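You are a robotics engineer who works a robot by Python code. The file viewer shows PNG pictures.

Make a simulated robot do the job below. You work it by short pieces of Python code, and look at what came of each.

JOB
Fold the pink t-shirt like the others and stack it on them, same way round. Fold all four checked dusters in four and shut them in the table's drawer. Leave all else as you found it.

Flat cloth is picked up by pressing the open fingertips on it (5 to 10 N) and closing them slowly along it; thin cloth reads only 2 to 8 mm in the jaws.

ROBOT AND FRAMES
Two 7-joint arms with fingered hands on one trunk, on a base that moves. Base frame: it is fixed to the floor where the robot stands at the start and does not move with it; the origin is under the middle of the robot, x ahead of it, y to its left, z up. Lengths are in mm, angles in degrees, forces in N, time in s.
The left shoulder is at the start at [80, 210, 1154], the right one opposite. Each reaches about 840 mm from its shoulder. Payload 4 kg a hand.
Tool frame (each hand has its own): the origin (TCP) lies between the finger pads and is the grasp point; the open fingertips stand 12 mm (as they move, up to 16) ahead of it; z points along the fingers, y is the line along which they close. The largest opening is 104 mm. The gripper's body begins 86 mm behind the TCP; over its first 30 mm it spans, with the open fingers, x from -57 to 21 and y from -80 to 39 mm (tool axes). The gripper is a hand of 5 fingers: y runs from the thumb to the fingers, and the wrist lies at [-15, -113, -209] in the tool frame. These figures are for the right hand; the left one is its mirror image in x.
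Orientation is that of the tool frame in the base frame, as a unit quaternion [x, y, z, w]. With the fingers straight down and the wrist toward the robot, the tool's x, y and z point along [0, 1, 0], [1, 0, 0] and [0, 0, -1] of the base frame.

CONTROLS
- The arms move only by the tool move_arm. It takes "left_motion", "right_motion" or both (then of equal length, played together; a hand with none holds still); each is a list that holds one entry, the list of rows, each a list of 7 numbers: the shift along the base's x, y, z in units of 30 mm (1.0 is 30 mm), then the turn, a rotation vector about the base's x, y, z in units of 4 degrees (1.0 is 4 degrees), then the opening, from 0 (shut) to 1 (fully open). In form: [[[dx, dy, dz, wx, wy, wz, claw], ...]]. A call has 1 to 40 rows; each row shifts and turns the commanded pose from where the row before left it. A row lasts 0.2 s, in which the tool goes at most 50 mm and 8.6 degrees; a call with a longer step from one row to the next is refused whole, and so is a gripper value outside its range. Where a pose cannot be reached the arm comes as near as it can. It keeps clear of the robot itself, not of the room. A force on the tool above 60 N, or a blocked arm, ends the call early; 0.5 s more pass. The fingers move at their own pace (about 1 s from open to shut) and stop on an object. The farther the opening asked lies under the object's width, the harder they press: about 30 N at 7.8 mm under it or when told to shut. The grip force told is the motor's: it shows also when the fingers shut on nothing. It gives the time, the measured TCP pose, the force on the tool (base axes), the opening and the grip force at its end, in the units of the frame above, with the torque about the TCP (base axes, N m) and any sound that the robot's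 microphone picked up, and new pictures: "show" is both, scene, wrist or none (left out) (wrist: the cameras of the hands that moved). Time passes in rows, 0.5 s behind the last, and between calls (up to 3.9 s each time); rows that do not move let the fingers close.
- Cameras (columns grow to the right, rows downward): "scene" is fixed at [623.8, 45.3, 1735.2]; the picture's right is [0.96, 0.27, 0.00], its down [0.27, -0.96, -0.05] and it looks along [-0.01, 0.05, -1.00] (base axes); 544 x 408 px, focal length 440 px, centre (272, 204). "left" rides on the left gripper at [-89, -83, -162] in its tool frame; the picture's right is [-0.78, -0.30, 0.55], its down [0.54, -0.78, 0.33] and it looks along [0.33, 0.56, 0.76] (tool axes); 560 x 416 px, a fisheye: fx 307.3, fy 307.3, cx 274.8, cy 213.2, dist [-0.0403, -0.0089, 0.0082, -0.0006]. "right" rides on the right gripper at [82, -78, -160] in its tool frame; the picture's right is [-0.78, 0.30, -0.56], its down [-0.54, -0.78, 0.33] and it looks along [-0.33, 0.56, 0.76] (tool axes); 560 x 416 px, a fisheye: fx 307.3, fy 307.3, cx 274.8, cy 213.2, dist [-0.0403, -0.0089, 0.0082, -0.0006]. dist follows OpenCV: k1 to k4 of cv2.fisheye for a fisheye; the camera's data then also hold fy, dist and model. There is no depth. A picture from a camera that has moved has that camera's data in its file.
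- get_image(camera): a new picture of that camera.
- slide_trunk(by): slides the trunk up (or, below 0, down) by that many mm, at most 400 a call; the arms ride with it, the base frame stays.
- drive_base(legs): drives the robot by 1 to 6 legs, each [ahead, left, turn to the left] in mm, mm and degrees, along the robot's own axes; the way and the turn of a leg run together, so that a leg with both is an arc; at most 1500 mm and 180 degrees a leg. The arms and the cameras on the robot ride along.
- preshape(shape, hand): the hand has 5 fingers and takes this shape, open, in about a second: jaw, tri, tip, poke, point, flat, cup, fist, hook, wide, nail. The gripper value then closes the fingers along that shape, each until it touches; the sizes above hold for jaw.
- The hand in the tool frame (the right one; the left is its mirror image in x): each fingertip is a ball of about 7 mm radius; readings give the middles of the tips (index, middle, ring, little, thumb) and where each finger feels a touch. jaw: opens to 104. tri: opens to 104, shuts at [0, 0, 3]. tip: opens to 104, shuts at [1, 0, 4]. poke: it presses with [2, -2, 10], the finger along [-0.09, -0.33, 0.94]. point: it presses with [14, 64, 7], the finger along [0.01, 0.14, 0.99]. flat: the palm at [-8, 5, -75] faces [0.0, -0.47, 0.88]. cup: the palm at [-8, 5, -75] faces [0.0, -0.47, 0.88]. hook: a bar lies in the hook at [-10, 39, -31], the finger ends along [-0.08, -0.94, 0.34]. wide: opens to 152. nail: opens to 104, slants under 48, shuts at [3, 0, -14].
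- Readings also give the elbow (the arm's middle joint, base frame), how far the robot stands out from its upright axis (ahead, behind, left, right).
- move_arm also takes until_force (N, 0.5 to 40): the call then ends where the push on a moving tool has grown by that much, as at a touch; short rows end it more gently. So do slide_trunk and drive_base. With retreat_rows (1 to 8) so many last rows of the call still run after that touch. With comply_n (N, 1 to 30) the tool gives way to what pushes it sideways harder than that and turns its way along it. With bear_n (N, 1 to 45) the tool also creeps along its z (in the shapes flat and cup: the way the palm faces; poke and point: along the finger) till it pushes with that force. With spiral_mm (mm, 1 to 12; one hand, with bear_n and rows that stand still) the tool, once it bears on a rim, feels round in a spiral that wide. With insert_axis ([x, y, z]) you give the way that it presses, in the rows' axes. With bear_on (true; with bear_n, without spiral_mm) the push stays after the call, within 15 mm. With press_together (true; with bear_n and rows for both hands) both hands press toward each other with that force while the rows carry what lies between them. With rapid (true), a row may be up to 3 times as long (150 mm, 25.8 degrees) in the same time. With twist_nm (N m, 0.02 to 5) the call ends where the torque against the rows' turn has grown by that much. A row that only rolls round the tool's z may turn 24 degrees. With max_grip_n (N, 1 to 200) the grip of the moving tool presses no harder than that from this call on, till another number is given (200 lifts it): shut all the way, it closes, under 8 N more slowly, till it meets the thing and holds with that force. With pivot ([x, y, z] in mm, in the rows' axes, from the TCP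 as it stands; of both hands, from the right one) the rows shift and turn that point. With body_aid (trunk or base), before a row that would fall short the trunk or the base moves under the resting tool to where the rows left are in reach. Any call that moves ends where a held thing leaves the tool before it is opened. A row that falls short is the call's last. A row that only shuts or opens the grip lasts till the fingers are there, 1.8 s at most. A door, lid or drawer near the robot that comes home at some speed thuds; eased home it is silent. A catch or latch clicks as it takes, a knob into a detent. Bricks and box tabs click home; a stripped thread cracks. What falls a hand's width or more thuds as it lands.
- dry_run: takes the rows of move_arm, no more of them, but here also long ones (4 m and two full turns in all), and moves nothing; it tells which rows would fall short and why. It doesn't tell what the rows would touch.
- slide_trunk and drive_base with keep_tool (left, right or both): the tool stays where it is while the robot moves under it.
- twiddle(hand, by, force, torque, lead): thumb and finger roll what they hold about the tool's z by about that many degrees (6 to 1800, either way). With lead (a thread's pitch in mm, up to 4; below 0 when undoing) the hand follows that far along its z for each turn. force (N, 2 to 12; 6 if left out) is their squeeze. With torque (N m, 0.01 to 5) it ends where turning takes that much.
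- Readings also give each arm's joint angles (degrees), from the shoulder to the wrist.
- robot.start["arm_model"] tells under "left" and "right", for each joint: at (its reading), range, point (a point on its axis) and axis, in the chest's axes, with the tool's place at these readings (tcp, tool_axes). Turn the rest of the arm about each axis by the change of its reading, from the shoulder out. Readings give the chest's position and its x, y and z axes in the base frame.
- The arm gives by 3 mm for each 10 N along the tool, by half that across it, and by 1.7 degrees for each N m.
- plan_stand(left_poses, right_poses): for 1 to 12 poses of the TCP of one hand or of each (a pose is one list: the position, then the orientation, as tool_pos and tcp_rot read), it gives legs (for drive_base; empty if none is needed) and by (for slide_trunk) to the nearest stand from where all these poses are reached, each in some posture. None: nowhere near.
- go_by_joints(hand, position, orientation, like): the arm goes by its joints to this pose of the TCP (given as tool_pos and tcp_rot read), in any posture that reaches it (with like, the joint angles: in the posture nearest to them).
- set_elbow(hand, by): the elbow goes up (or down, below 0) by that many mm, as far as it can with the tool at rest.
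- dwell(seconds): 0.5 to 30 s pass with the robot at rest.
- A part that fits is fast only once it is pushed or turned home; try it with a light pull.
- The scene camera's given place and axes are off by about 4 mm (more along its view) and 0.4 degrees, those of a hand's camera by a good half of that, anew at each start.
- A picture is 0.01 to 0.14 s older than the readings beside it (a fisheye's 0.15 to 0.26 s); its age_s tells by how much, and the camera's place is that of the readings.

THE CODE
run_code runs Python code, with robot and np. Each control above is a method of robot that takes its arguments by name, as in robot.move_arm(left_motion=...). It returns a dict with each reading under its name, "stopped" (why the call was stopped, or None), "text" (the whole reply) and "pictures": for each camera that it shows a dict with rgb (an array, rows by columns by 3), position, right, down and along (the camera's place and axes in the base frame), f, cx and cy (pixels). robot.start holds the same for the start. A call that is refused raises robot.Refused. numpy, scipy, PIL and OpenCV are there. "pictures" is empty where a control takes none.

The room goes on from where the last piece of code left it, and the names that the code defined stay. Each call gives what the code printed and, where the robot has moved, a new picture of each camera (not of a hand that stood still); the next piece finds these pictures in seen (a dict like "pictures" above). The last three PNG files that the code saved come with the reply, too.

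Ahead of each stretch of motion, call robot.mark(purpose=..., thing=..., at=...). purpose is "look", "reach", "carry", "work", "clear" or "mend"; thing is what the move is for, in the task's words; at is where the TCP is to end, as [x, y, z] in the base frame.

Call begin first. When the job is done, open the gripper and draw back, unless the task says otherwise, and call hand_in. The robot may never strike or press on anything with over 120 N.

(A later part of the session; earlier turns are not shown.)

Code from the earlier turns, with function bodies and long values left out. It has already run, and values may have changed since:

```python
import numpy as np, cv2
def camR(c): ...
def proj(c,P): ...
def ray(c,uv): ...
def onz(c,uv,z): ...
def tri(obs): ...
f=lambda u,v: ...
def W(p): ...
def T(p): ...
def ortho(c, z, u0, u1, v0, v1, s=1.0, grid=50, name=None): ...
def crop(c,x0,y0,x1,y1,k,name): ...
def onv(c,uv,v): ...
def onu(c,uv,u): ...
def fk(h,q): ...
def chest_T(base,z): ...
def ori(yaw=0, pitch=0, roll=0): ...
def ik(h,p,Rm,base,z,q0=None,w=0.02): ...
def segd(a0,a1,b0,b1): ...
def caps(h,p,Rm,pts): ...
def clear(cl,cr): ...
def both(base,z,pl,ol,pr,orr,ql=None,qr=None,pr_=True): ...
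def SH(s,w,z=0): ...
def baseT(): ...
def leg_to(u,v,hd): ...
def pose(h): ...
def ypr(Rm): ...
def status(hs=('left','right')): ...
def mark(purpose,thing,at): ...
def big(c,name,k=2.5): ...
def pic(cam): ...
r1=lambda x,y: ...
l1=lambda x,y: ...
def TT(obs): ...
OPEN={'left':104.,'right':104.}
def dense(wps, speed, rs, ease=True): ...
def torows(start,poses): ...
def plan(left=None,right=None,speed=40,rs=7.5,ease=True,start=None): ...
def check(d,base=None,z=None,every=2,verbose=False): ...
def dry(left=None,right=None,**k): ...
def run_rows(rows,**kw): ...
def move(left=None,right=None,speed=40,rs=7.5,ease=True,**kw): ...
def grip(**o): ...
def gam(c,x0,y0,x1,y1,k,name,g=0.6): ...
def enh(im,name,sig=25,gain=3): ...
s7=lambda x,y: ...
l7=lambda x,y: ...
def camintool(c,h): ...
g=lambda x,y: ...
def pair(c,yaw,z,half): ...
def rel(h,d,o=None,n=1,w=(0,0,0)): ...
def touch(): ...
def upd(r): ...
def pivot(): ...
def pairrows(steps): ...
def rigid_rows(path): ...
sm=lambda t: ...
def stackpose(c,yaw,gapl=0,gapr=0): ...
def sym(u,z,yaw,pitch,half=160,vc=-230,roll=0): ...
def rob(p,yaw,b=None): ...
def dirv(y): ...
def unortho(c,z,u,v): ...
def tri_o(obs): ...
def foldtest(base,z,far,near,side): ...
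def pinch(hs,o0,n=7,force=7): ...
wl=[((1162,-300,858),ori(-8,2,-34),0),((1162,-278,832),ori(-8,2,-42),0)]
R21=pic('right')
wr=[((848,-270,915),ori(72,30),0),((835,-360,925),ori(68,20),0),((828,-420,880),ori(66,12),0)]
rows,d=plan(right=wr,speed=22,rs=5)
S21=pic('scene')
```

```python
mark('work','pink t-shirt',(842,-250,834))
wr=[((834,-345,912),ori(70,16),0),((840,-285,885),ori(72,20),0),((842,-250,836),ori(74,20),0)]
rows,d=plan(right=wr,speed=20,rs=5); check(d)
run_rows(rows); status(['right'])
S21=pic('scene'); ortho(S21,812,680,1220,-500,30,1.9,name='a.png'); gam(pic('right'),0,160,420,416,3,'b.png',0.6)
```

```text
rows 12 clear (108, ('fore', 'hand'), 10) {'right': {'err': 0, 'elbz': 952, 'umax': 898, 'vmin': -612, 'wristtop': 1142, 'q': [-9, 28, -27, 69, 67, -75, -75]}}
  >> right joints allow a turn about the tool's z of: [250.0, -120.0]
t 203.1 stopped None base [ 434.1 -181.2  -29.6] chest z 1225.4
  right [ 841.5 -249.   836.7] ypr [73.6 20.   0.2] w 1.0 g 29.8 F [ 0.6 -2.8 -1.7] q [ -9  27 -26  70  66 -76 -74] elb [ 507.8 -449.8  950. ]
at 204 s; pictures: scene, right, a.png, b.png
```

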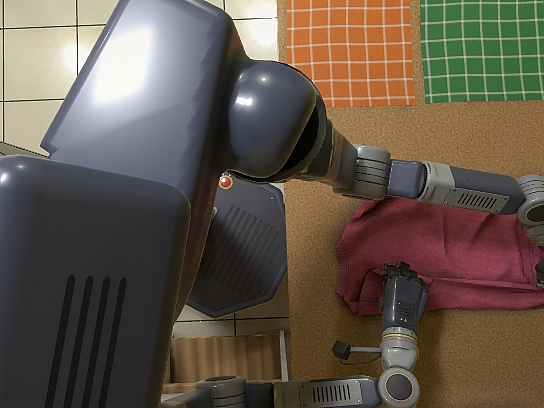

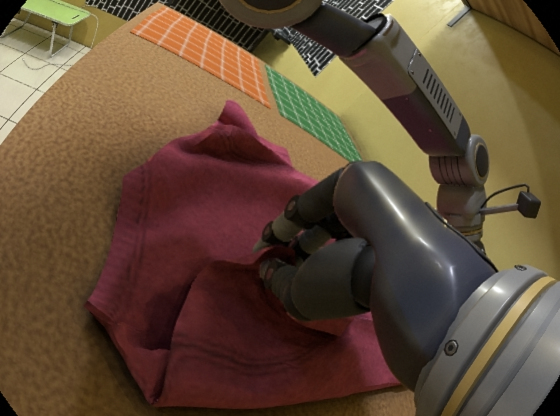

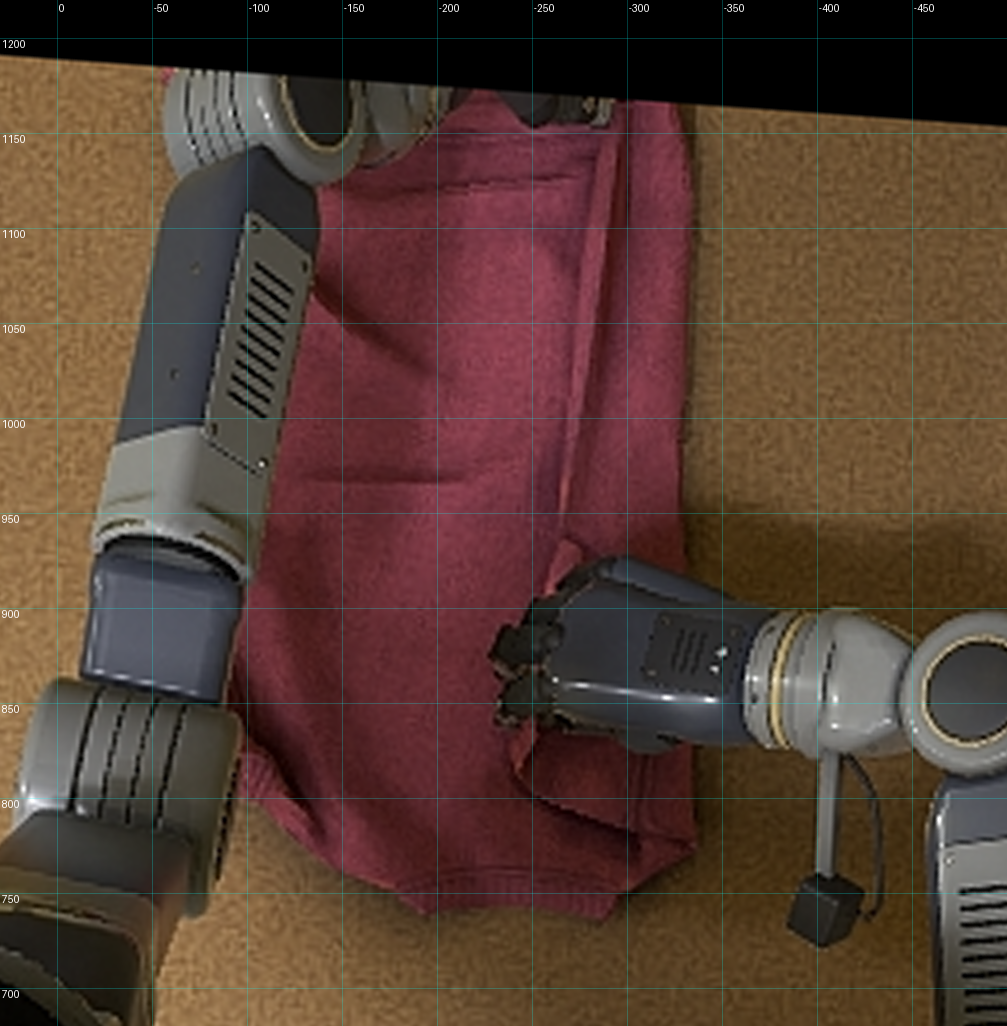

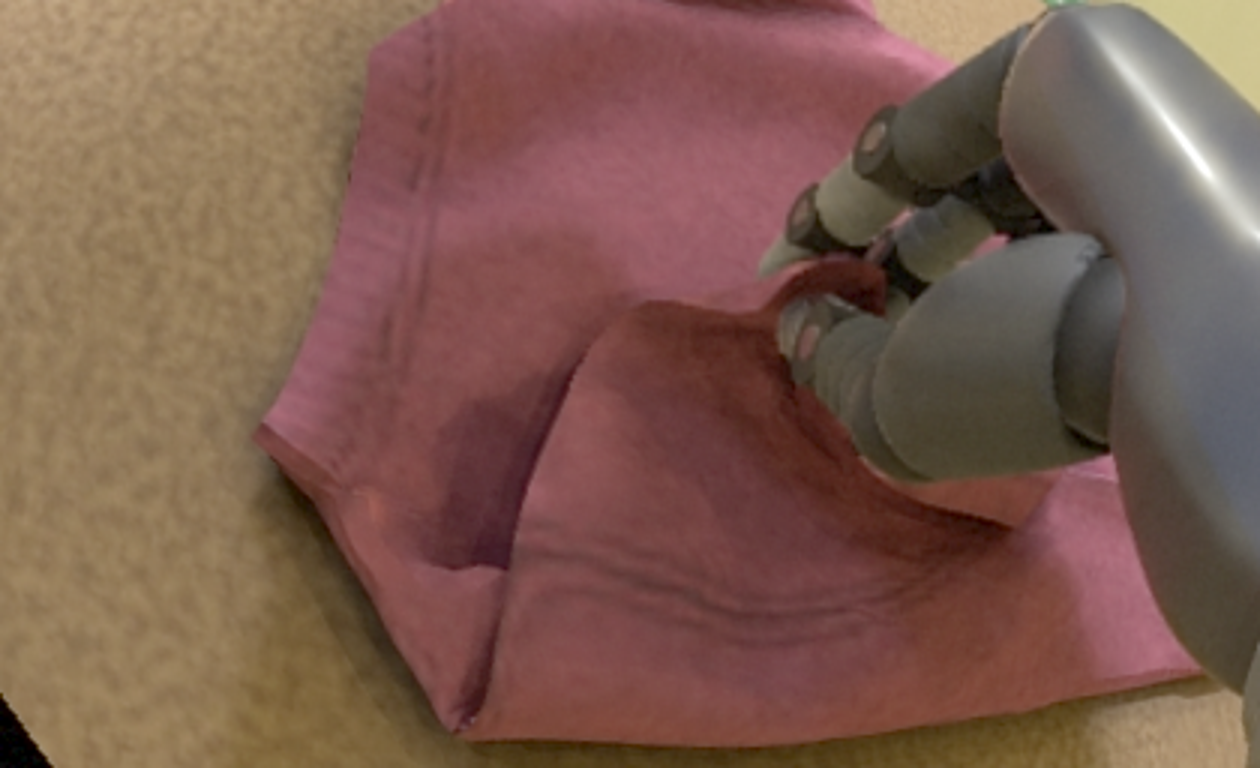

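```python
move(left=[((1161,-265,824),None,0)],right=[((842,-244,826),None,0)],speed=6)
mark('clear','pink t-shirt',(820,-300,920))
grip(left=[18,36],right=[18,30])
wl=[((1160,-250,836),None,36),((1150,-235,880),ori(-12,4,-30),44),((1060,-120,935),ori(-45,6,-8),60)]
wr=[((848,-212,826),None,30),((850,-200,870),ori(72,18),40),((830,-290,935),ori(60,8),44)]
rows,d=plan(left=wl,right=wr,speed=[12,22,36]); check(d)
run_rows(rows); status()
S22=pic('scene'); ortho(S22,812,680,1220,-500,30,1.9,name='a.png')
L22=pic('left'); R22=pic('right'); ortho(L22,812,680,1240,-500,30,1.9,name='b.png'); ortho(R22,812,680,1240,-500,30,1.9,name='c1.png');
```

```text
>> left joints allow a turn about the tool's z of: [40.0, -90.0] | right joints allow a turn about the tool's z of: [240.0, -110.0]
  >> left joints allow a turn about the tool's z of: [40.0, -90.0] | right joints allow a turn about the tool's z of: [240.0, -110.0]
rows 11 clear (72, ('fore', 'hand'), 4) {'left': {'err': 0, 'elbz': 963, 'umax': 1222, 'vmin': -284, 'wristtop': 1187, 'q': [44, 33, -12, 87, 42, -91, -34]}, 'right': {'err': 0, 'elbz': 952, 'umax': 906, 'vmin': -528, 'wristtop': 1186, 'q': [-7, 32, -27, 92, 49, -88, -42]}}
  >> left joints allow a turn about the tool's z of: [140.0, -220.0] | right joints allow a turn about the tool's z of: [120.0, -150.0]
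t 213.2 stopped None base [ 434.1 -181.2  -29.6] chest z 1224.9
  left [1059.7 -120.   934.7] ypr [-45.2   6.   -7.7] w 59.2 g 0.1 F [-1.1 -1.   0. ] q [ 45  32 -14  88  42 -90 -33] elb [742.4   9.5 961. ]
  right [ 830.7 -290.3  934.6] ypr [60.   8.4 -0.3] w 42.1 g 0.1 F [-0.1 -0.7 -0.6] q [ -5  32 -29  93  50 -87 -42] elb [ 522.2 -467.   960. ]
at 213 s; pictures: scene, right, left, a.png, b.png, c1.png
```

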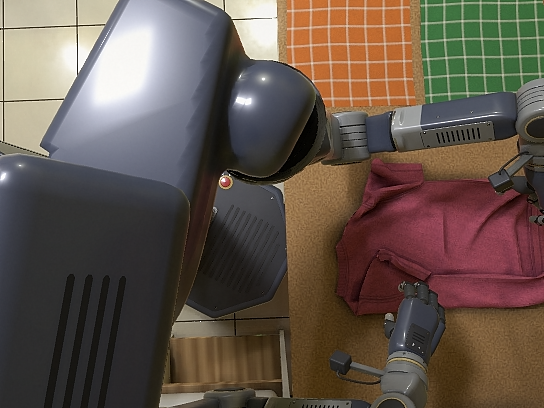

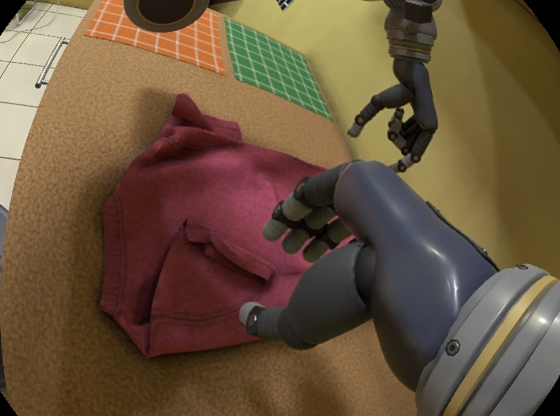

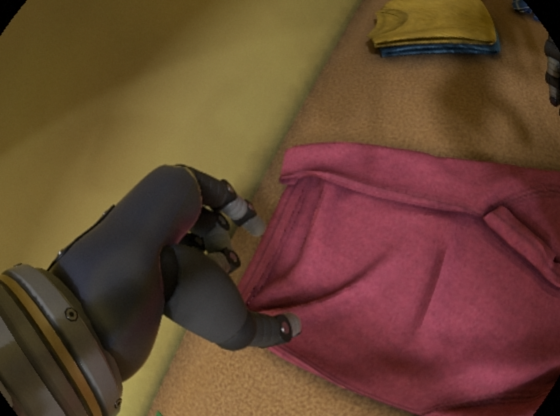

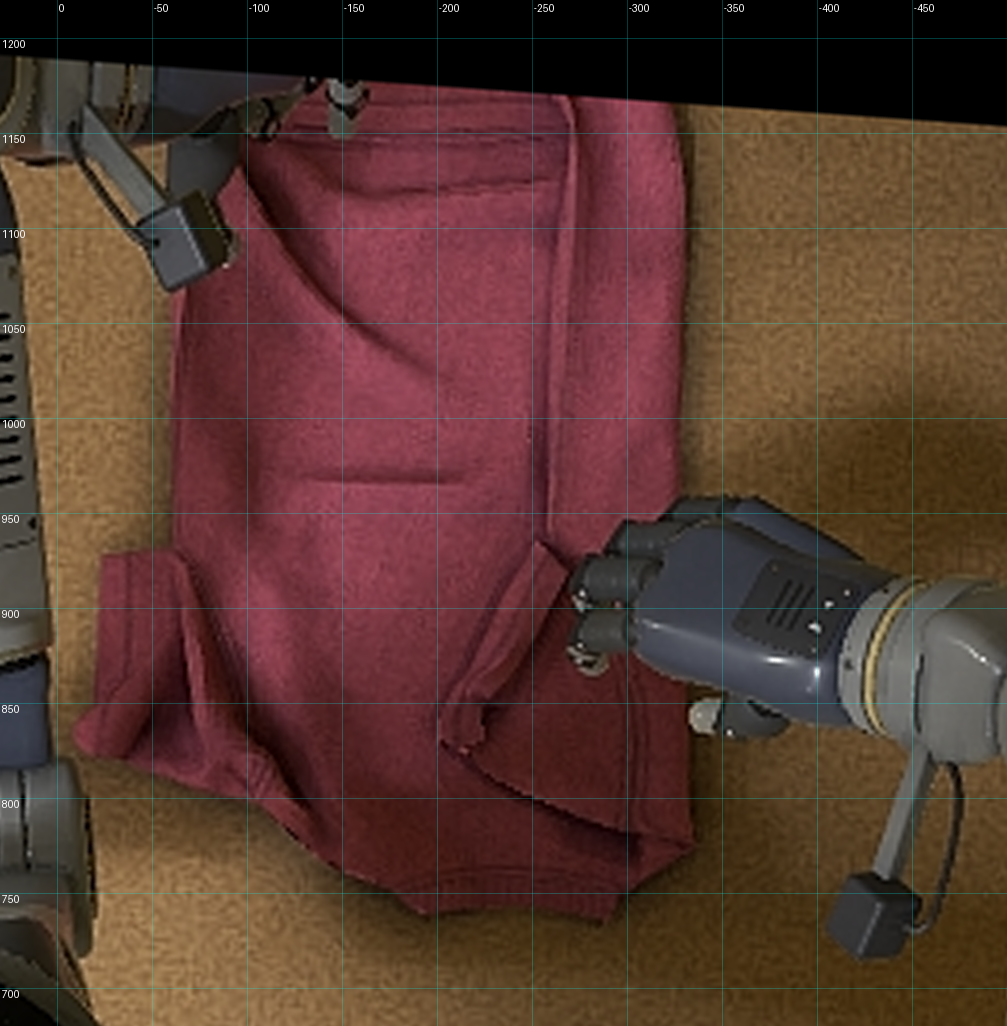

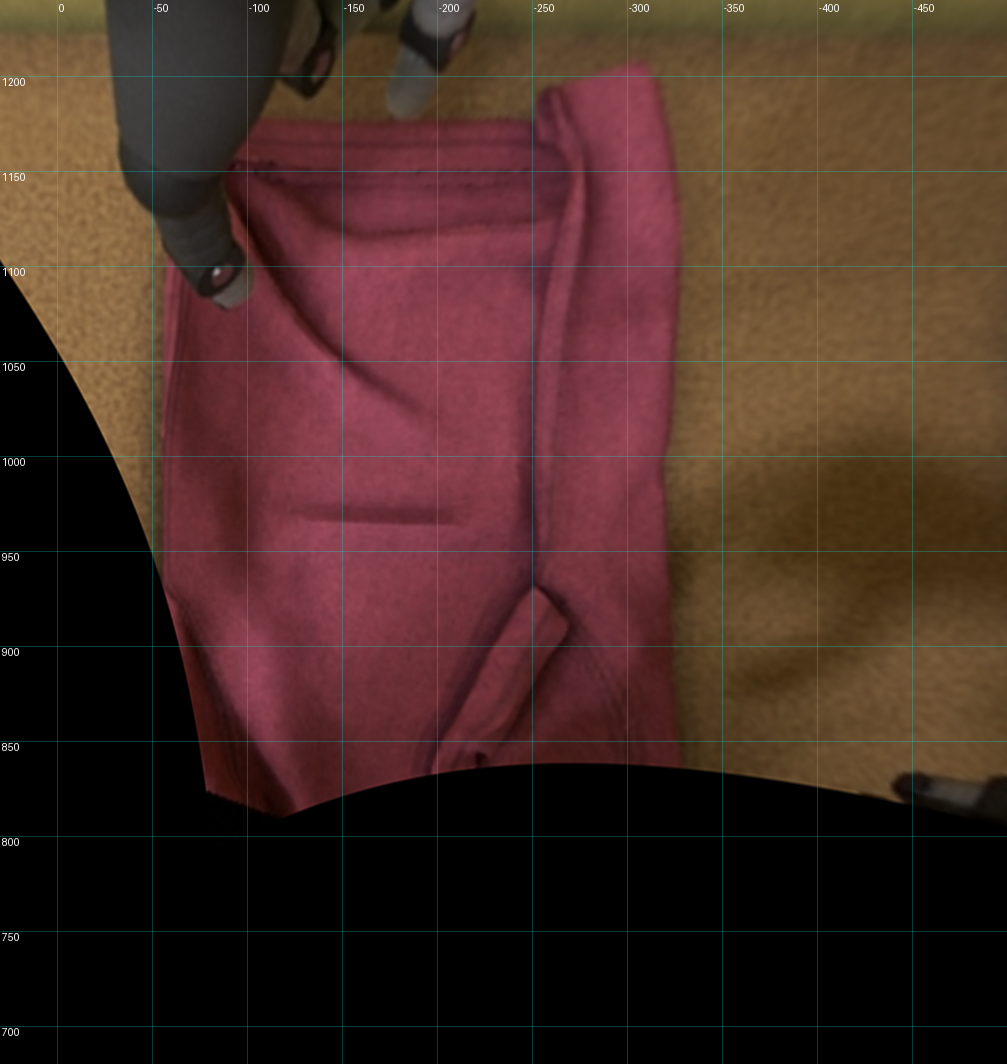

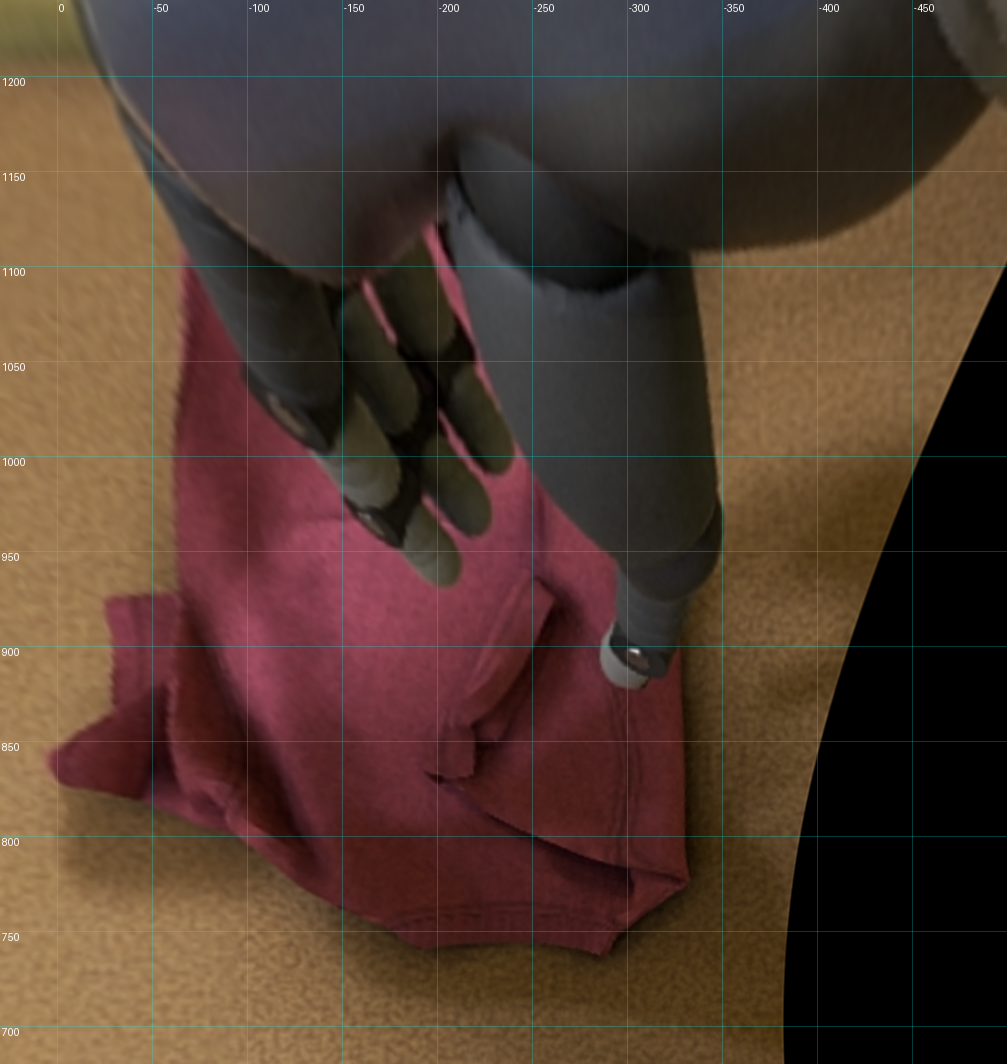

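```python
mark('reach','pink t-shirt',(1165,-70,812))
upd(robot.preshape(shape='jaw',hand='left')); upd(robot.preshape(shape='tip',hand='right')); OPEN.update(left=104,right=104)
l=leg_to(436,-236,30); print(l)
r=upd(robot.drive_base(legs=[l])); status()
oF=ori(8,4,0); oN=ori(-62,1)
pF=np.array([1158,-70,855.]); pN=np.array([833,-10,855.])+28*dirv(-62)
rows,d=plan(right=[(pF+[-20,-5,30],oF,44),(pF,oF,44)],left=[(pN+[-10,25,35],ori(-52),40),(pN,oN,40)],speed=[40,20]); check(d)
print(robot.dry_run(left_motion=[rows['left']],right_motion=[rows['right']])['text'][:200])
```

```text
[1.791941897379692, -57.38461120667759, 59.60000000000001]
t 218.2 stopped None base [ 434.5 -231.5   30.6] chest z 1224.9
  left [696.  341.1 935.3] ypr [15.2  5.9 -7.8] w 94.8 g 0.0 F [-0.4 -1.1  0.3] q [ 45  33 -14  88  42 -91 -33] elb [426.4 130.9 962. ]
  right [729.5  57.5 935. ] ypr [120.4   7.8  -0.2] w 100.0 g 0.0 F [ 0.2 -1.5 -0.9] q [ -5  32 -29  93  50 -88 -42] elb [ 731.6 -295.8  961. ]
rows 19 clear (103, ('hand', 'fore'), 18) {'left': {'err': 0, 'elbz': 947, 'umax': 909, 'vmin': -81, 'wristtop': 1188, 'q': [6, 36, -39, 75, 54, -84, -58]}, 'right': {'err': 0, 'elbz': 957, 'umax': 1211, 'vmin': -436, 'wristtop': 1187, 'q': [4, 48, -13, 48, -12, -59, 34]}}
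every row is in reach
left fingertips at the last pose, as now bent (base frame): [[853.0, 181.0, 853.0], [866.0, 193.0, 852.0], [878.0, 204.0, 856.0], [886.0, 217.0, 875.0], [774.0, 267.0, 852.0]]
ri
at 218 s; pictures: scene, right, left
```

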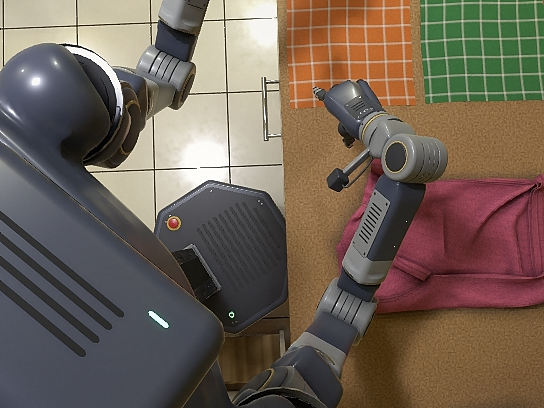

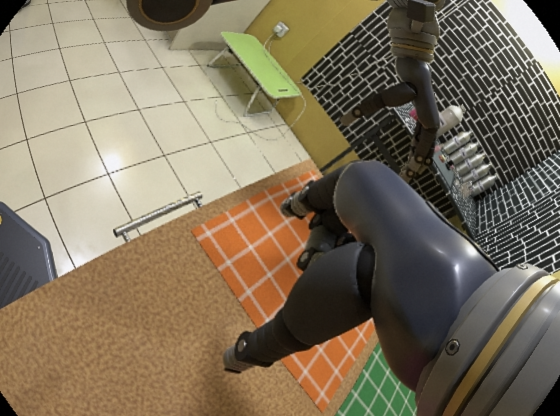

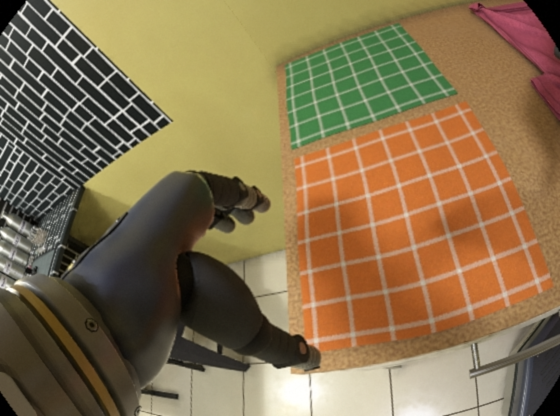

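```python
Ldust=seen['left']
run_rows(rows); status()
R23=pic('right'); L23=pic('left'); ortho(R23,812,1050,1250,-200,40,4.5,grid=25,name='a.png'); ortho(L23,818,730,950,-200,40,4.5,grid=25,name='b.png');
```

```text
>> left joints allow a turn about the tool's z of: [120.0, -150.0] | right joints allow a turn about the tool's z of: [50.0, -80.0]
t 225.3 stopped None base [ 434.6 -231.5   30.6] chest z 1224.2
  left [845.7 -34.8 855.1] ypr [-61.7   1.    0.1] w 39.1 g 0.0 F [ 0.9 -2.4 -0.5] q [  6  35 -39  77  54 -84 -57] elb [515.4  93.9 970. ]
  right [1158.   -70.1  855.3] ypr [8.2 4.  0.2] w 43.8 g 0.1 F [-0.7  0.8 -1.8] q [  3  47 -11  50 -12 -60  32] elb [ 792.8 -281.8 1004. ]
at 225 s; pictures: scene, right, left, a.png, b.png
```

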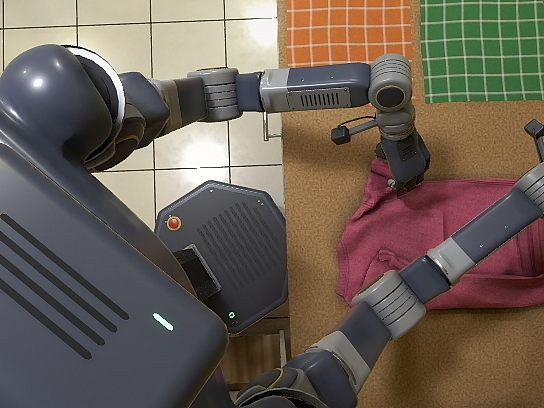

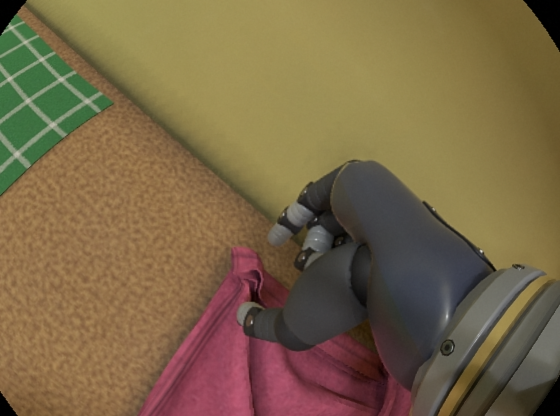

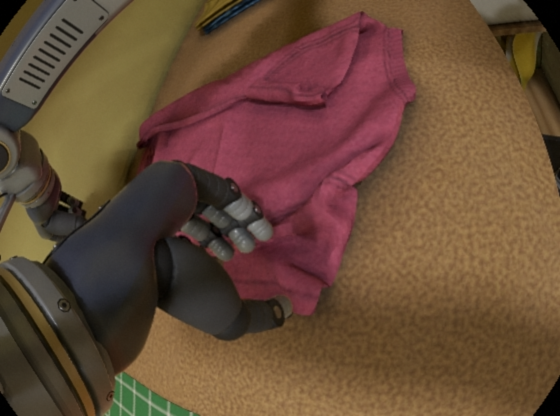

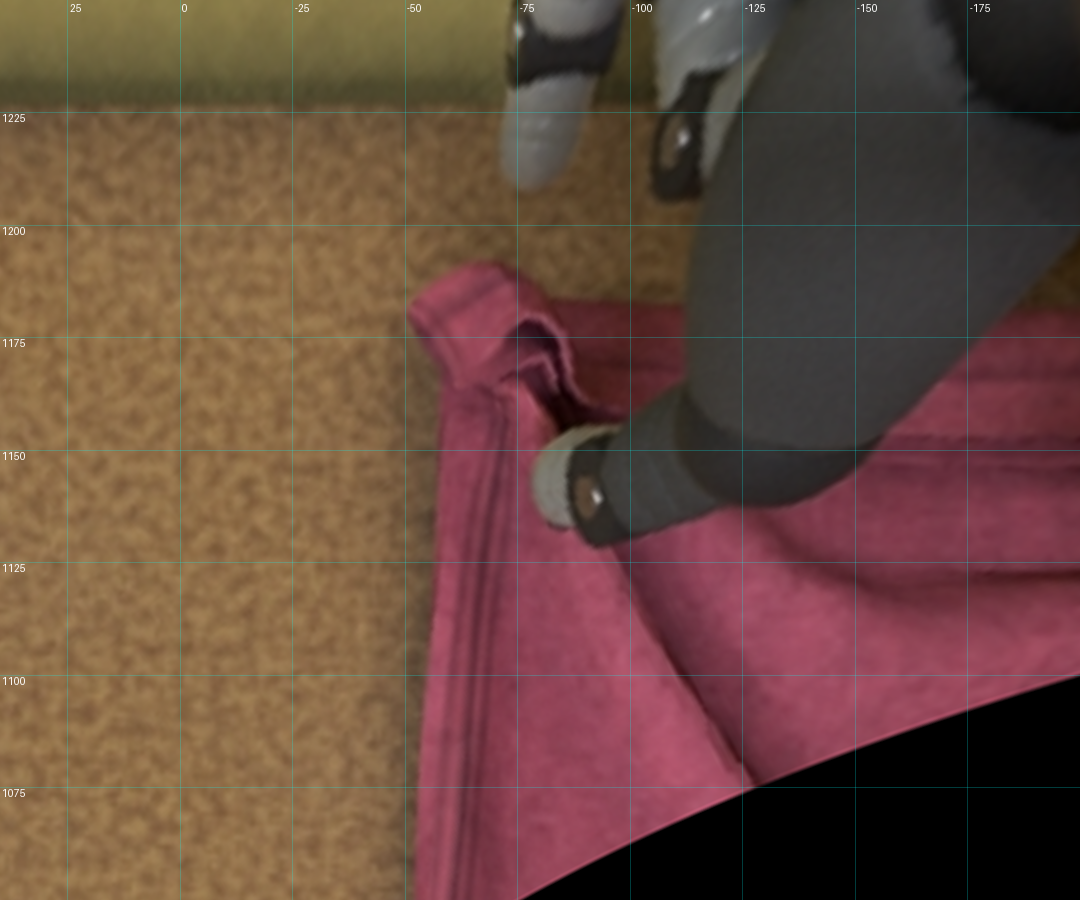

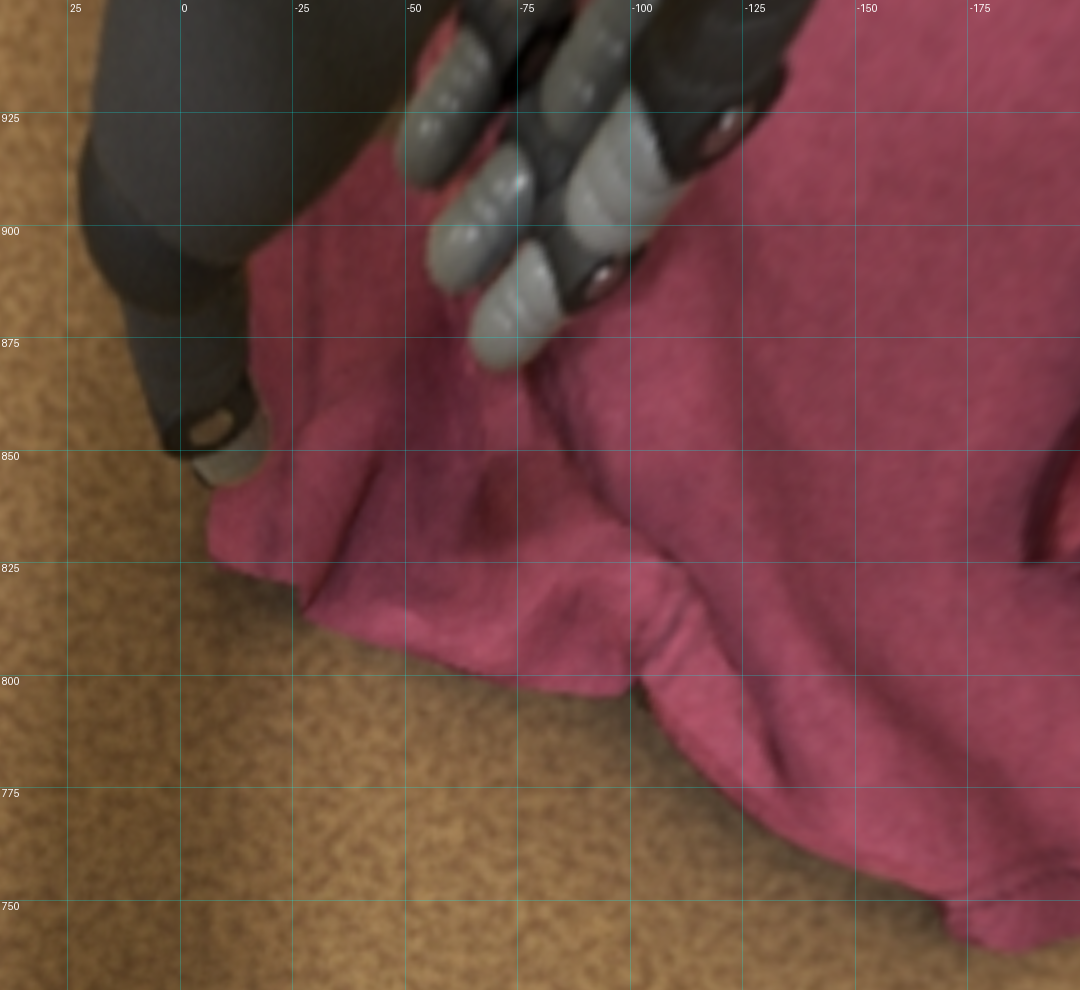

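```python
oF=ori(8,2,0)
move(right=[((1163,-68,819),oF,44)],left=[((845,-36,819),oN,38)],speed=12)
pinch(['left','right'],{'right':44,'left':38},force=6)
mark('work','pink t-shirt',(842,-235,830))
wr=[((1163,-68,825),ori(8,2,3),0),((1162,-80,848),ori(8,2,9),0)]
wl=[((840,-28,848),ori(-63,5),0),((830,-42,895),ori(-66,12),0)]
rows,d=plan(left=wl,right=wr,speed=16,rs=5); run_rows(rows); status()
S23=pic('scene'); ortho(S23,808,680,1220,-400,130,1.9,name='a.png'); big(pic('left'),'b.png',2); crop(pic('right'),150,180,400,380,3,'c1.png');
```

```text
>> left joints allow a turn about the tool's z of: [110.0, -160.0] | right joints allow a turn about the tool's z of: [40.0, -60.0]
  >> left joints allow a turn about the tool's z of: [110.0, -160.0] | right joints allow a turn about the tool's z of: [30.0, -60.0]
t 227.7 stopped None base [ 434.6 -231.5   30.6] chest z 1224.4
  left [845.3 -35.6 811.8] ypr [-62.2   1.3   0.2] w 37.9 g 0.0 F [-0.8 -3.3  6.3] q [  6  32 -39  72  53 -78 -63] elb [506.6  86.3 963. ]
  right [1163.8  -67.8  813.8] ypr [ 7.8  2.3 -0. ] w 44.2 g 0.0 F [-2.   1.6  5.6] q [  2  49 -11  39 -13 -53  35] elb [ 799.  -275.5 1013. ]
  >> left joints allow a turn about the tool's z of: [110.0, -150.0] | right joints allow a turn about the tool's z of: [30.0, -60.0]
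t 231.6 stopped None base [ 434.6 -231.5   30.6] chest z 1224.3
  left [845.3 -36.5 810.8] ypr [-62.2   1.3   0.2] w 4.8 g 29.6 F [ 1.6 -2.   6. ] q [  6  32 -39  72  54 -78 -63] elb [506.6  86.3 962. ]
  right [1163.3  -67.3  812. ] ypr [7.9 2.2 0. ] w 8.3 g 30.0 F [-3.6  0.5  5.8] q [  2  49 -11  38 -13 -53  35] elb [ 800.3 -274.8 1013. ]
{'left': [[-13.7, 7.1, 3.4], [10.8, 9.0, 2.8], [28.0, 6.0, 1.6], [42.3, 6.4, -11.9], [-1.1, 2.3, -2.1]], 'right': [[2.6, 7.6, 1.8], [-8.4, -2.7, -58.4], [-25.0, -4.1, -65.3], [-37.1, -4.6, -71.5], [0.6, -6.8, 0.8]]}
  >> left joints allow a turn about the tool's z of: [130.0, -150.0] | right joints allow a turn about the tool's z of: [60.0, -70.0]
t 233.5 stopped None base [ 434.6 -231.5   30.6] chest z 1224.2
  left [830.4 -41.4 892.2] ypr [-66.   11.6   0. ] w 2.9 g 30.1 F [ 4.  -3.2 -0.9] q [  9  32 -34  82  63 -88 -63] elb [501.2  92.2 962. ]
  right [1162.4  -80.7  842.4] ypr [7.8 2.  8.6] w 7.8 g 30.0 F [-4.2  0.6 -0.7] q [  6  45  -7  51  -4 -56  27] elb [ 790.1 -293.6  997. ]
at 234 s; pictures: scene, right, left, a.png, b.png, c1.png
```

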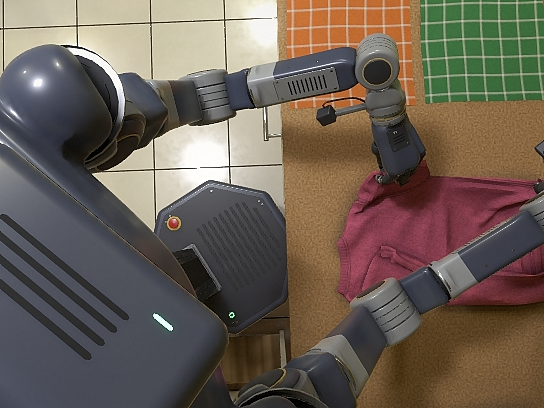

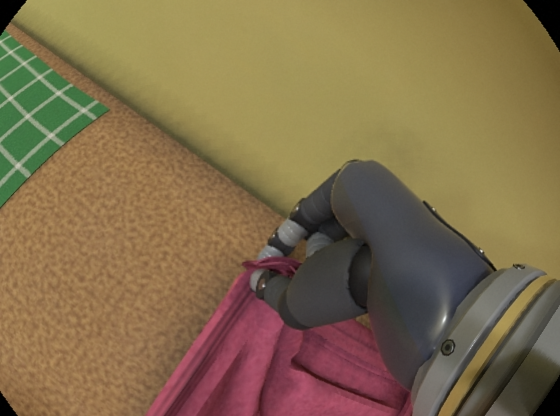

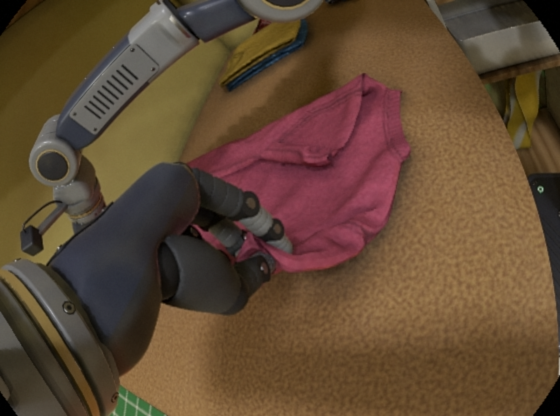

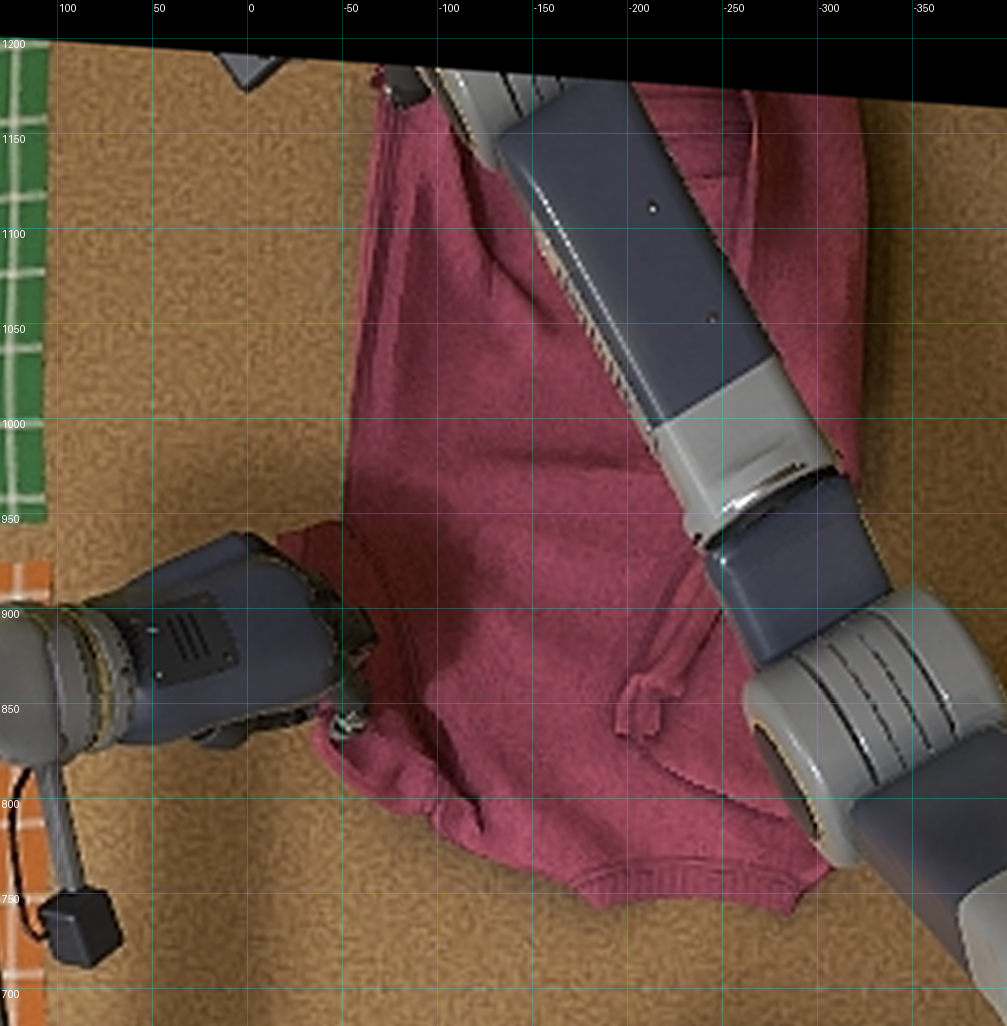

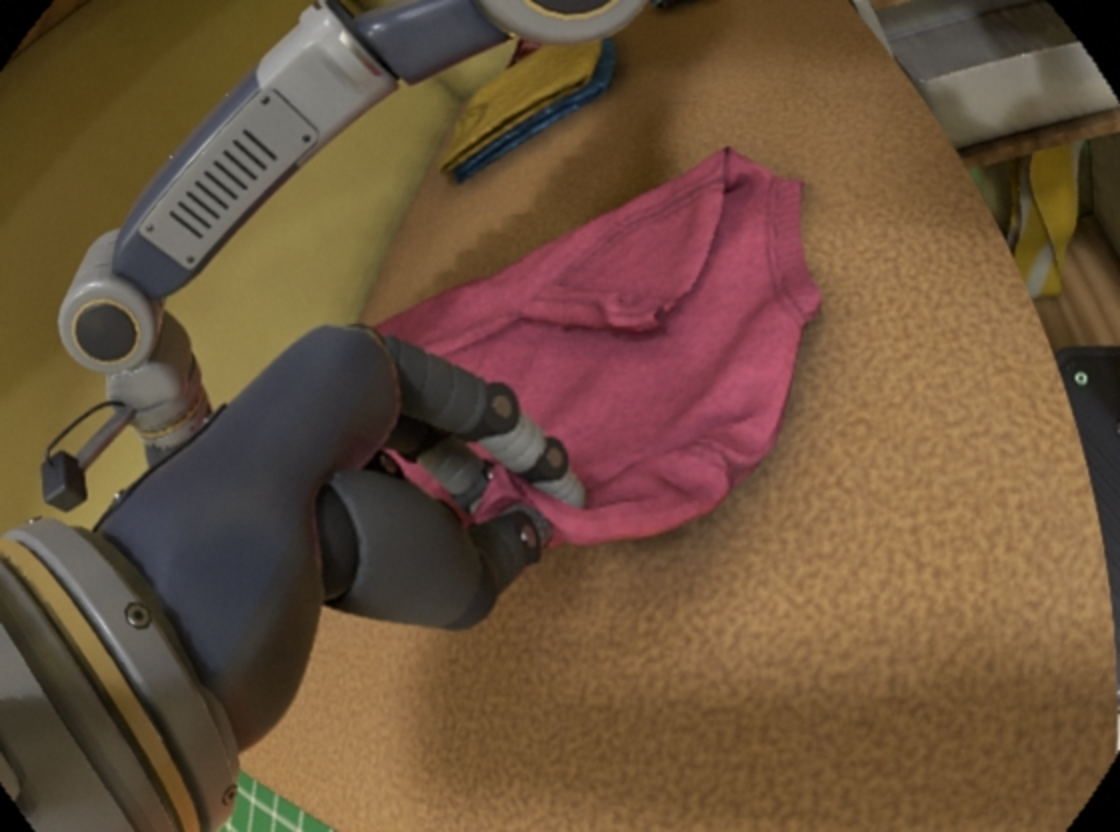

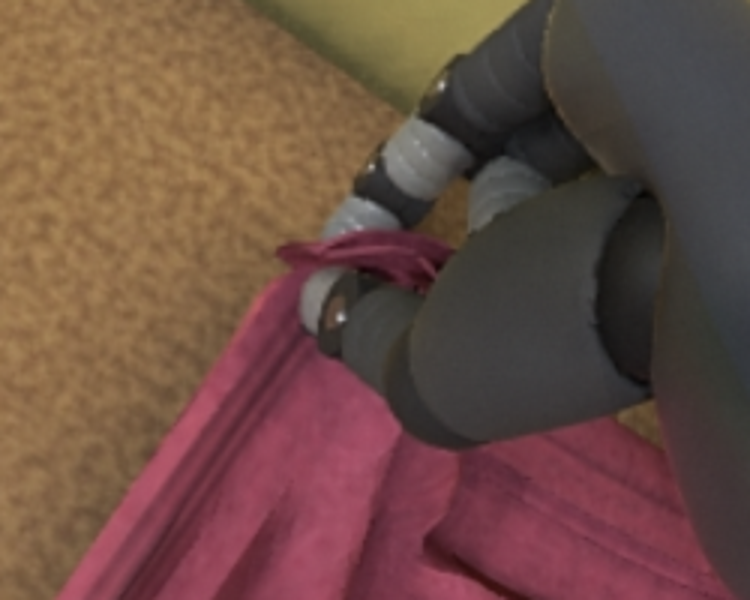

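```python
wr=[((1162,-130,872),ori(8,2,22),0),((1162,-175,858),ori(8,2,33),0),((1162,-198,832),ori(8,2,40),0)]
wl=[((834,-125,925),ori(-70,24),0),((840,-190,895),ori(-73,32),0),((842,-228,842),ori(-75,34),0)]
rows,d=plan(left=wl,right=wr,speed=20,rs=5); check(d)
run_rows(rows); status()
S23=pic('scene'); ortho(S23,812,680,1220,-400,130,1.9,name='a.png'); gam(pic('left'),140,130,560,416,3,'b.png',0.6); ortho(pic('right'),812,950,1250,-300,0,3,name='c1.png');
```

```text
rows 13 clear (74, ('hand', 'fore'), 10) {'left': {'err': 0, 'elbz': 950, 'umax': 895, 'vmin': -254, 'wristtop': 1142, 'q': [-12, 27, -33, 63, 85, -65, -85]}, 'right': {'err': 0, 'elbz': 968, 'umax': 1223, 'vmin': -436, 'wristtop': 1118, 'q': [25, 35, 8, 53, 42, -56, -11]}}
  >> left joints allow a turn about the tool's z of: [110.0, -240.0] | right joints allow a turn about the tool's z of: [100.0, -50.0]
t 241.3 stopped None base [ 434.6 -231.5   30.6] chest z 1224.2
  left [ 841.9 -228.   841.7] ypr [-75.1  33.9  -0.3] w 2.8 g 29.5 F [ 1.8 -2.5  0.9] q [-12  27 -32  64  84 -66 -84] elb [505.3  36.3 949. ]
  right [1162.4 -198.1  831.9] ypr [ 8.   1.8 40.3] w 7.7 g 30.4 F [-1.8  1.8  0.1] q [ 25  35   8  54  42 -57 -10] elb [ 763.2 -354.3  966. ]
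at 242 s; pictures: scene, right, left, a.png, b.png, c1.png
```

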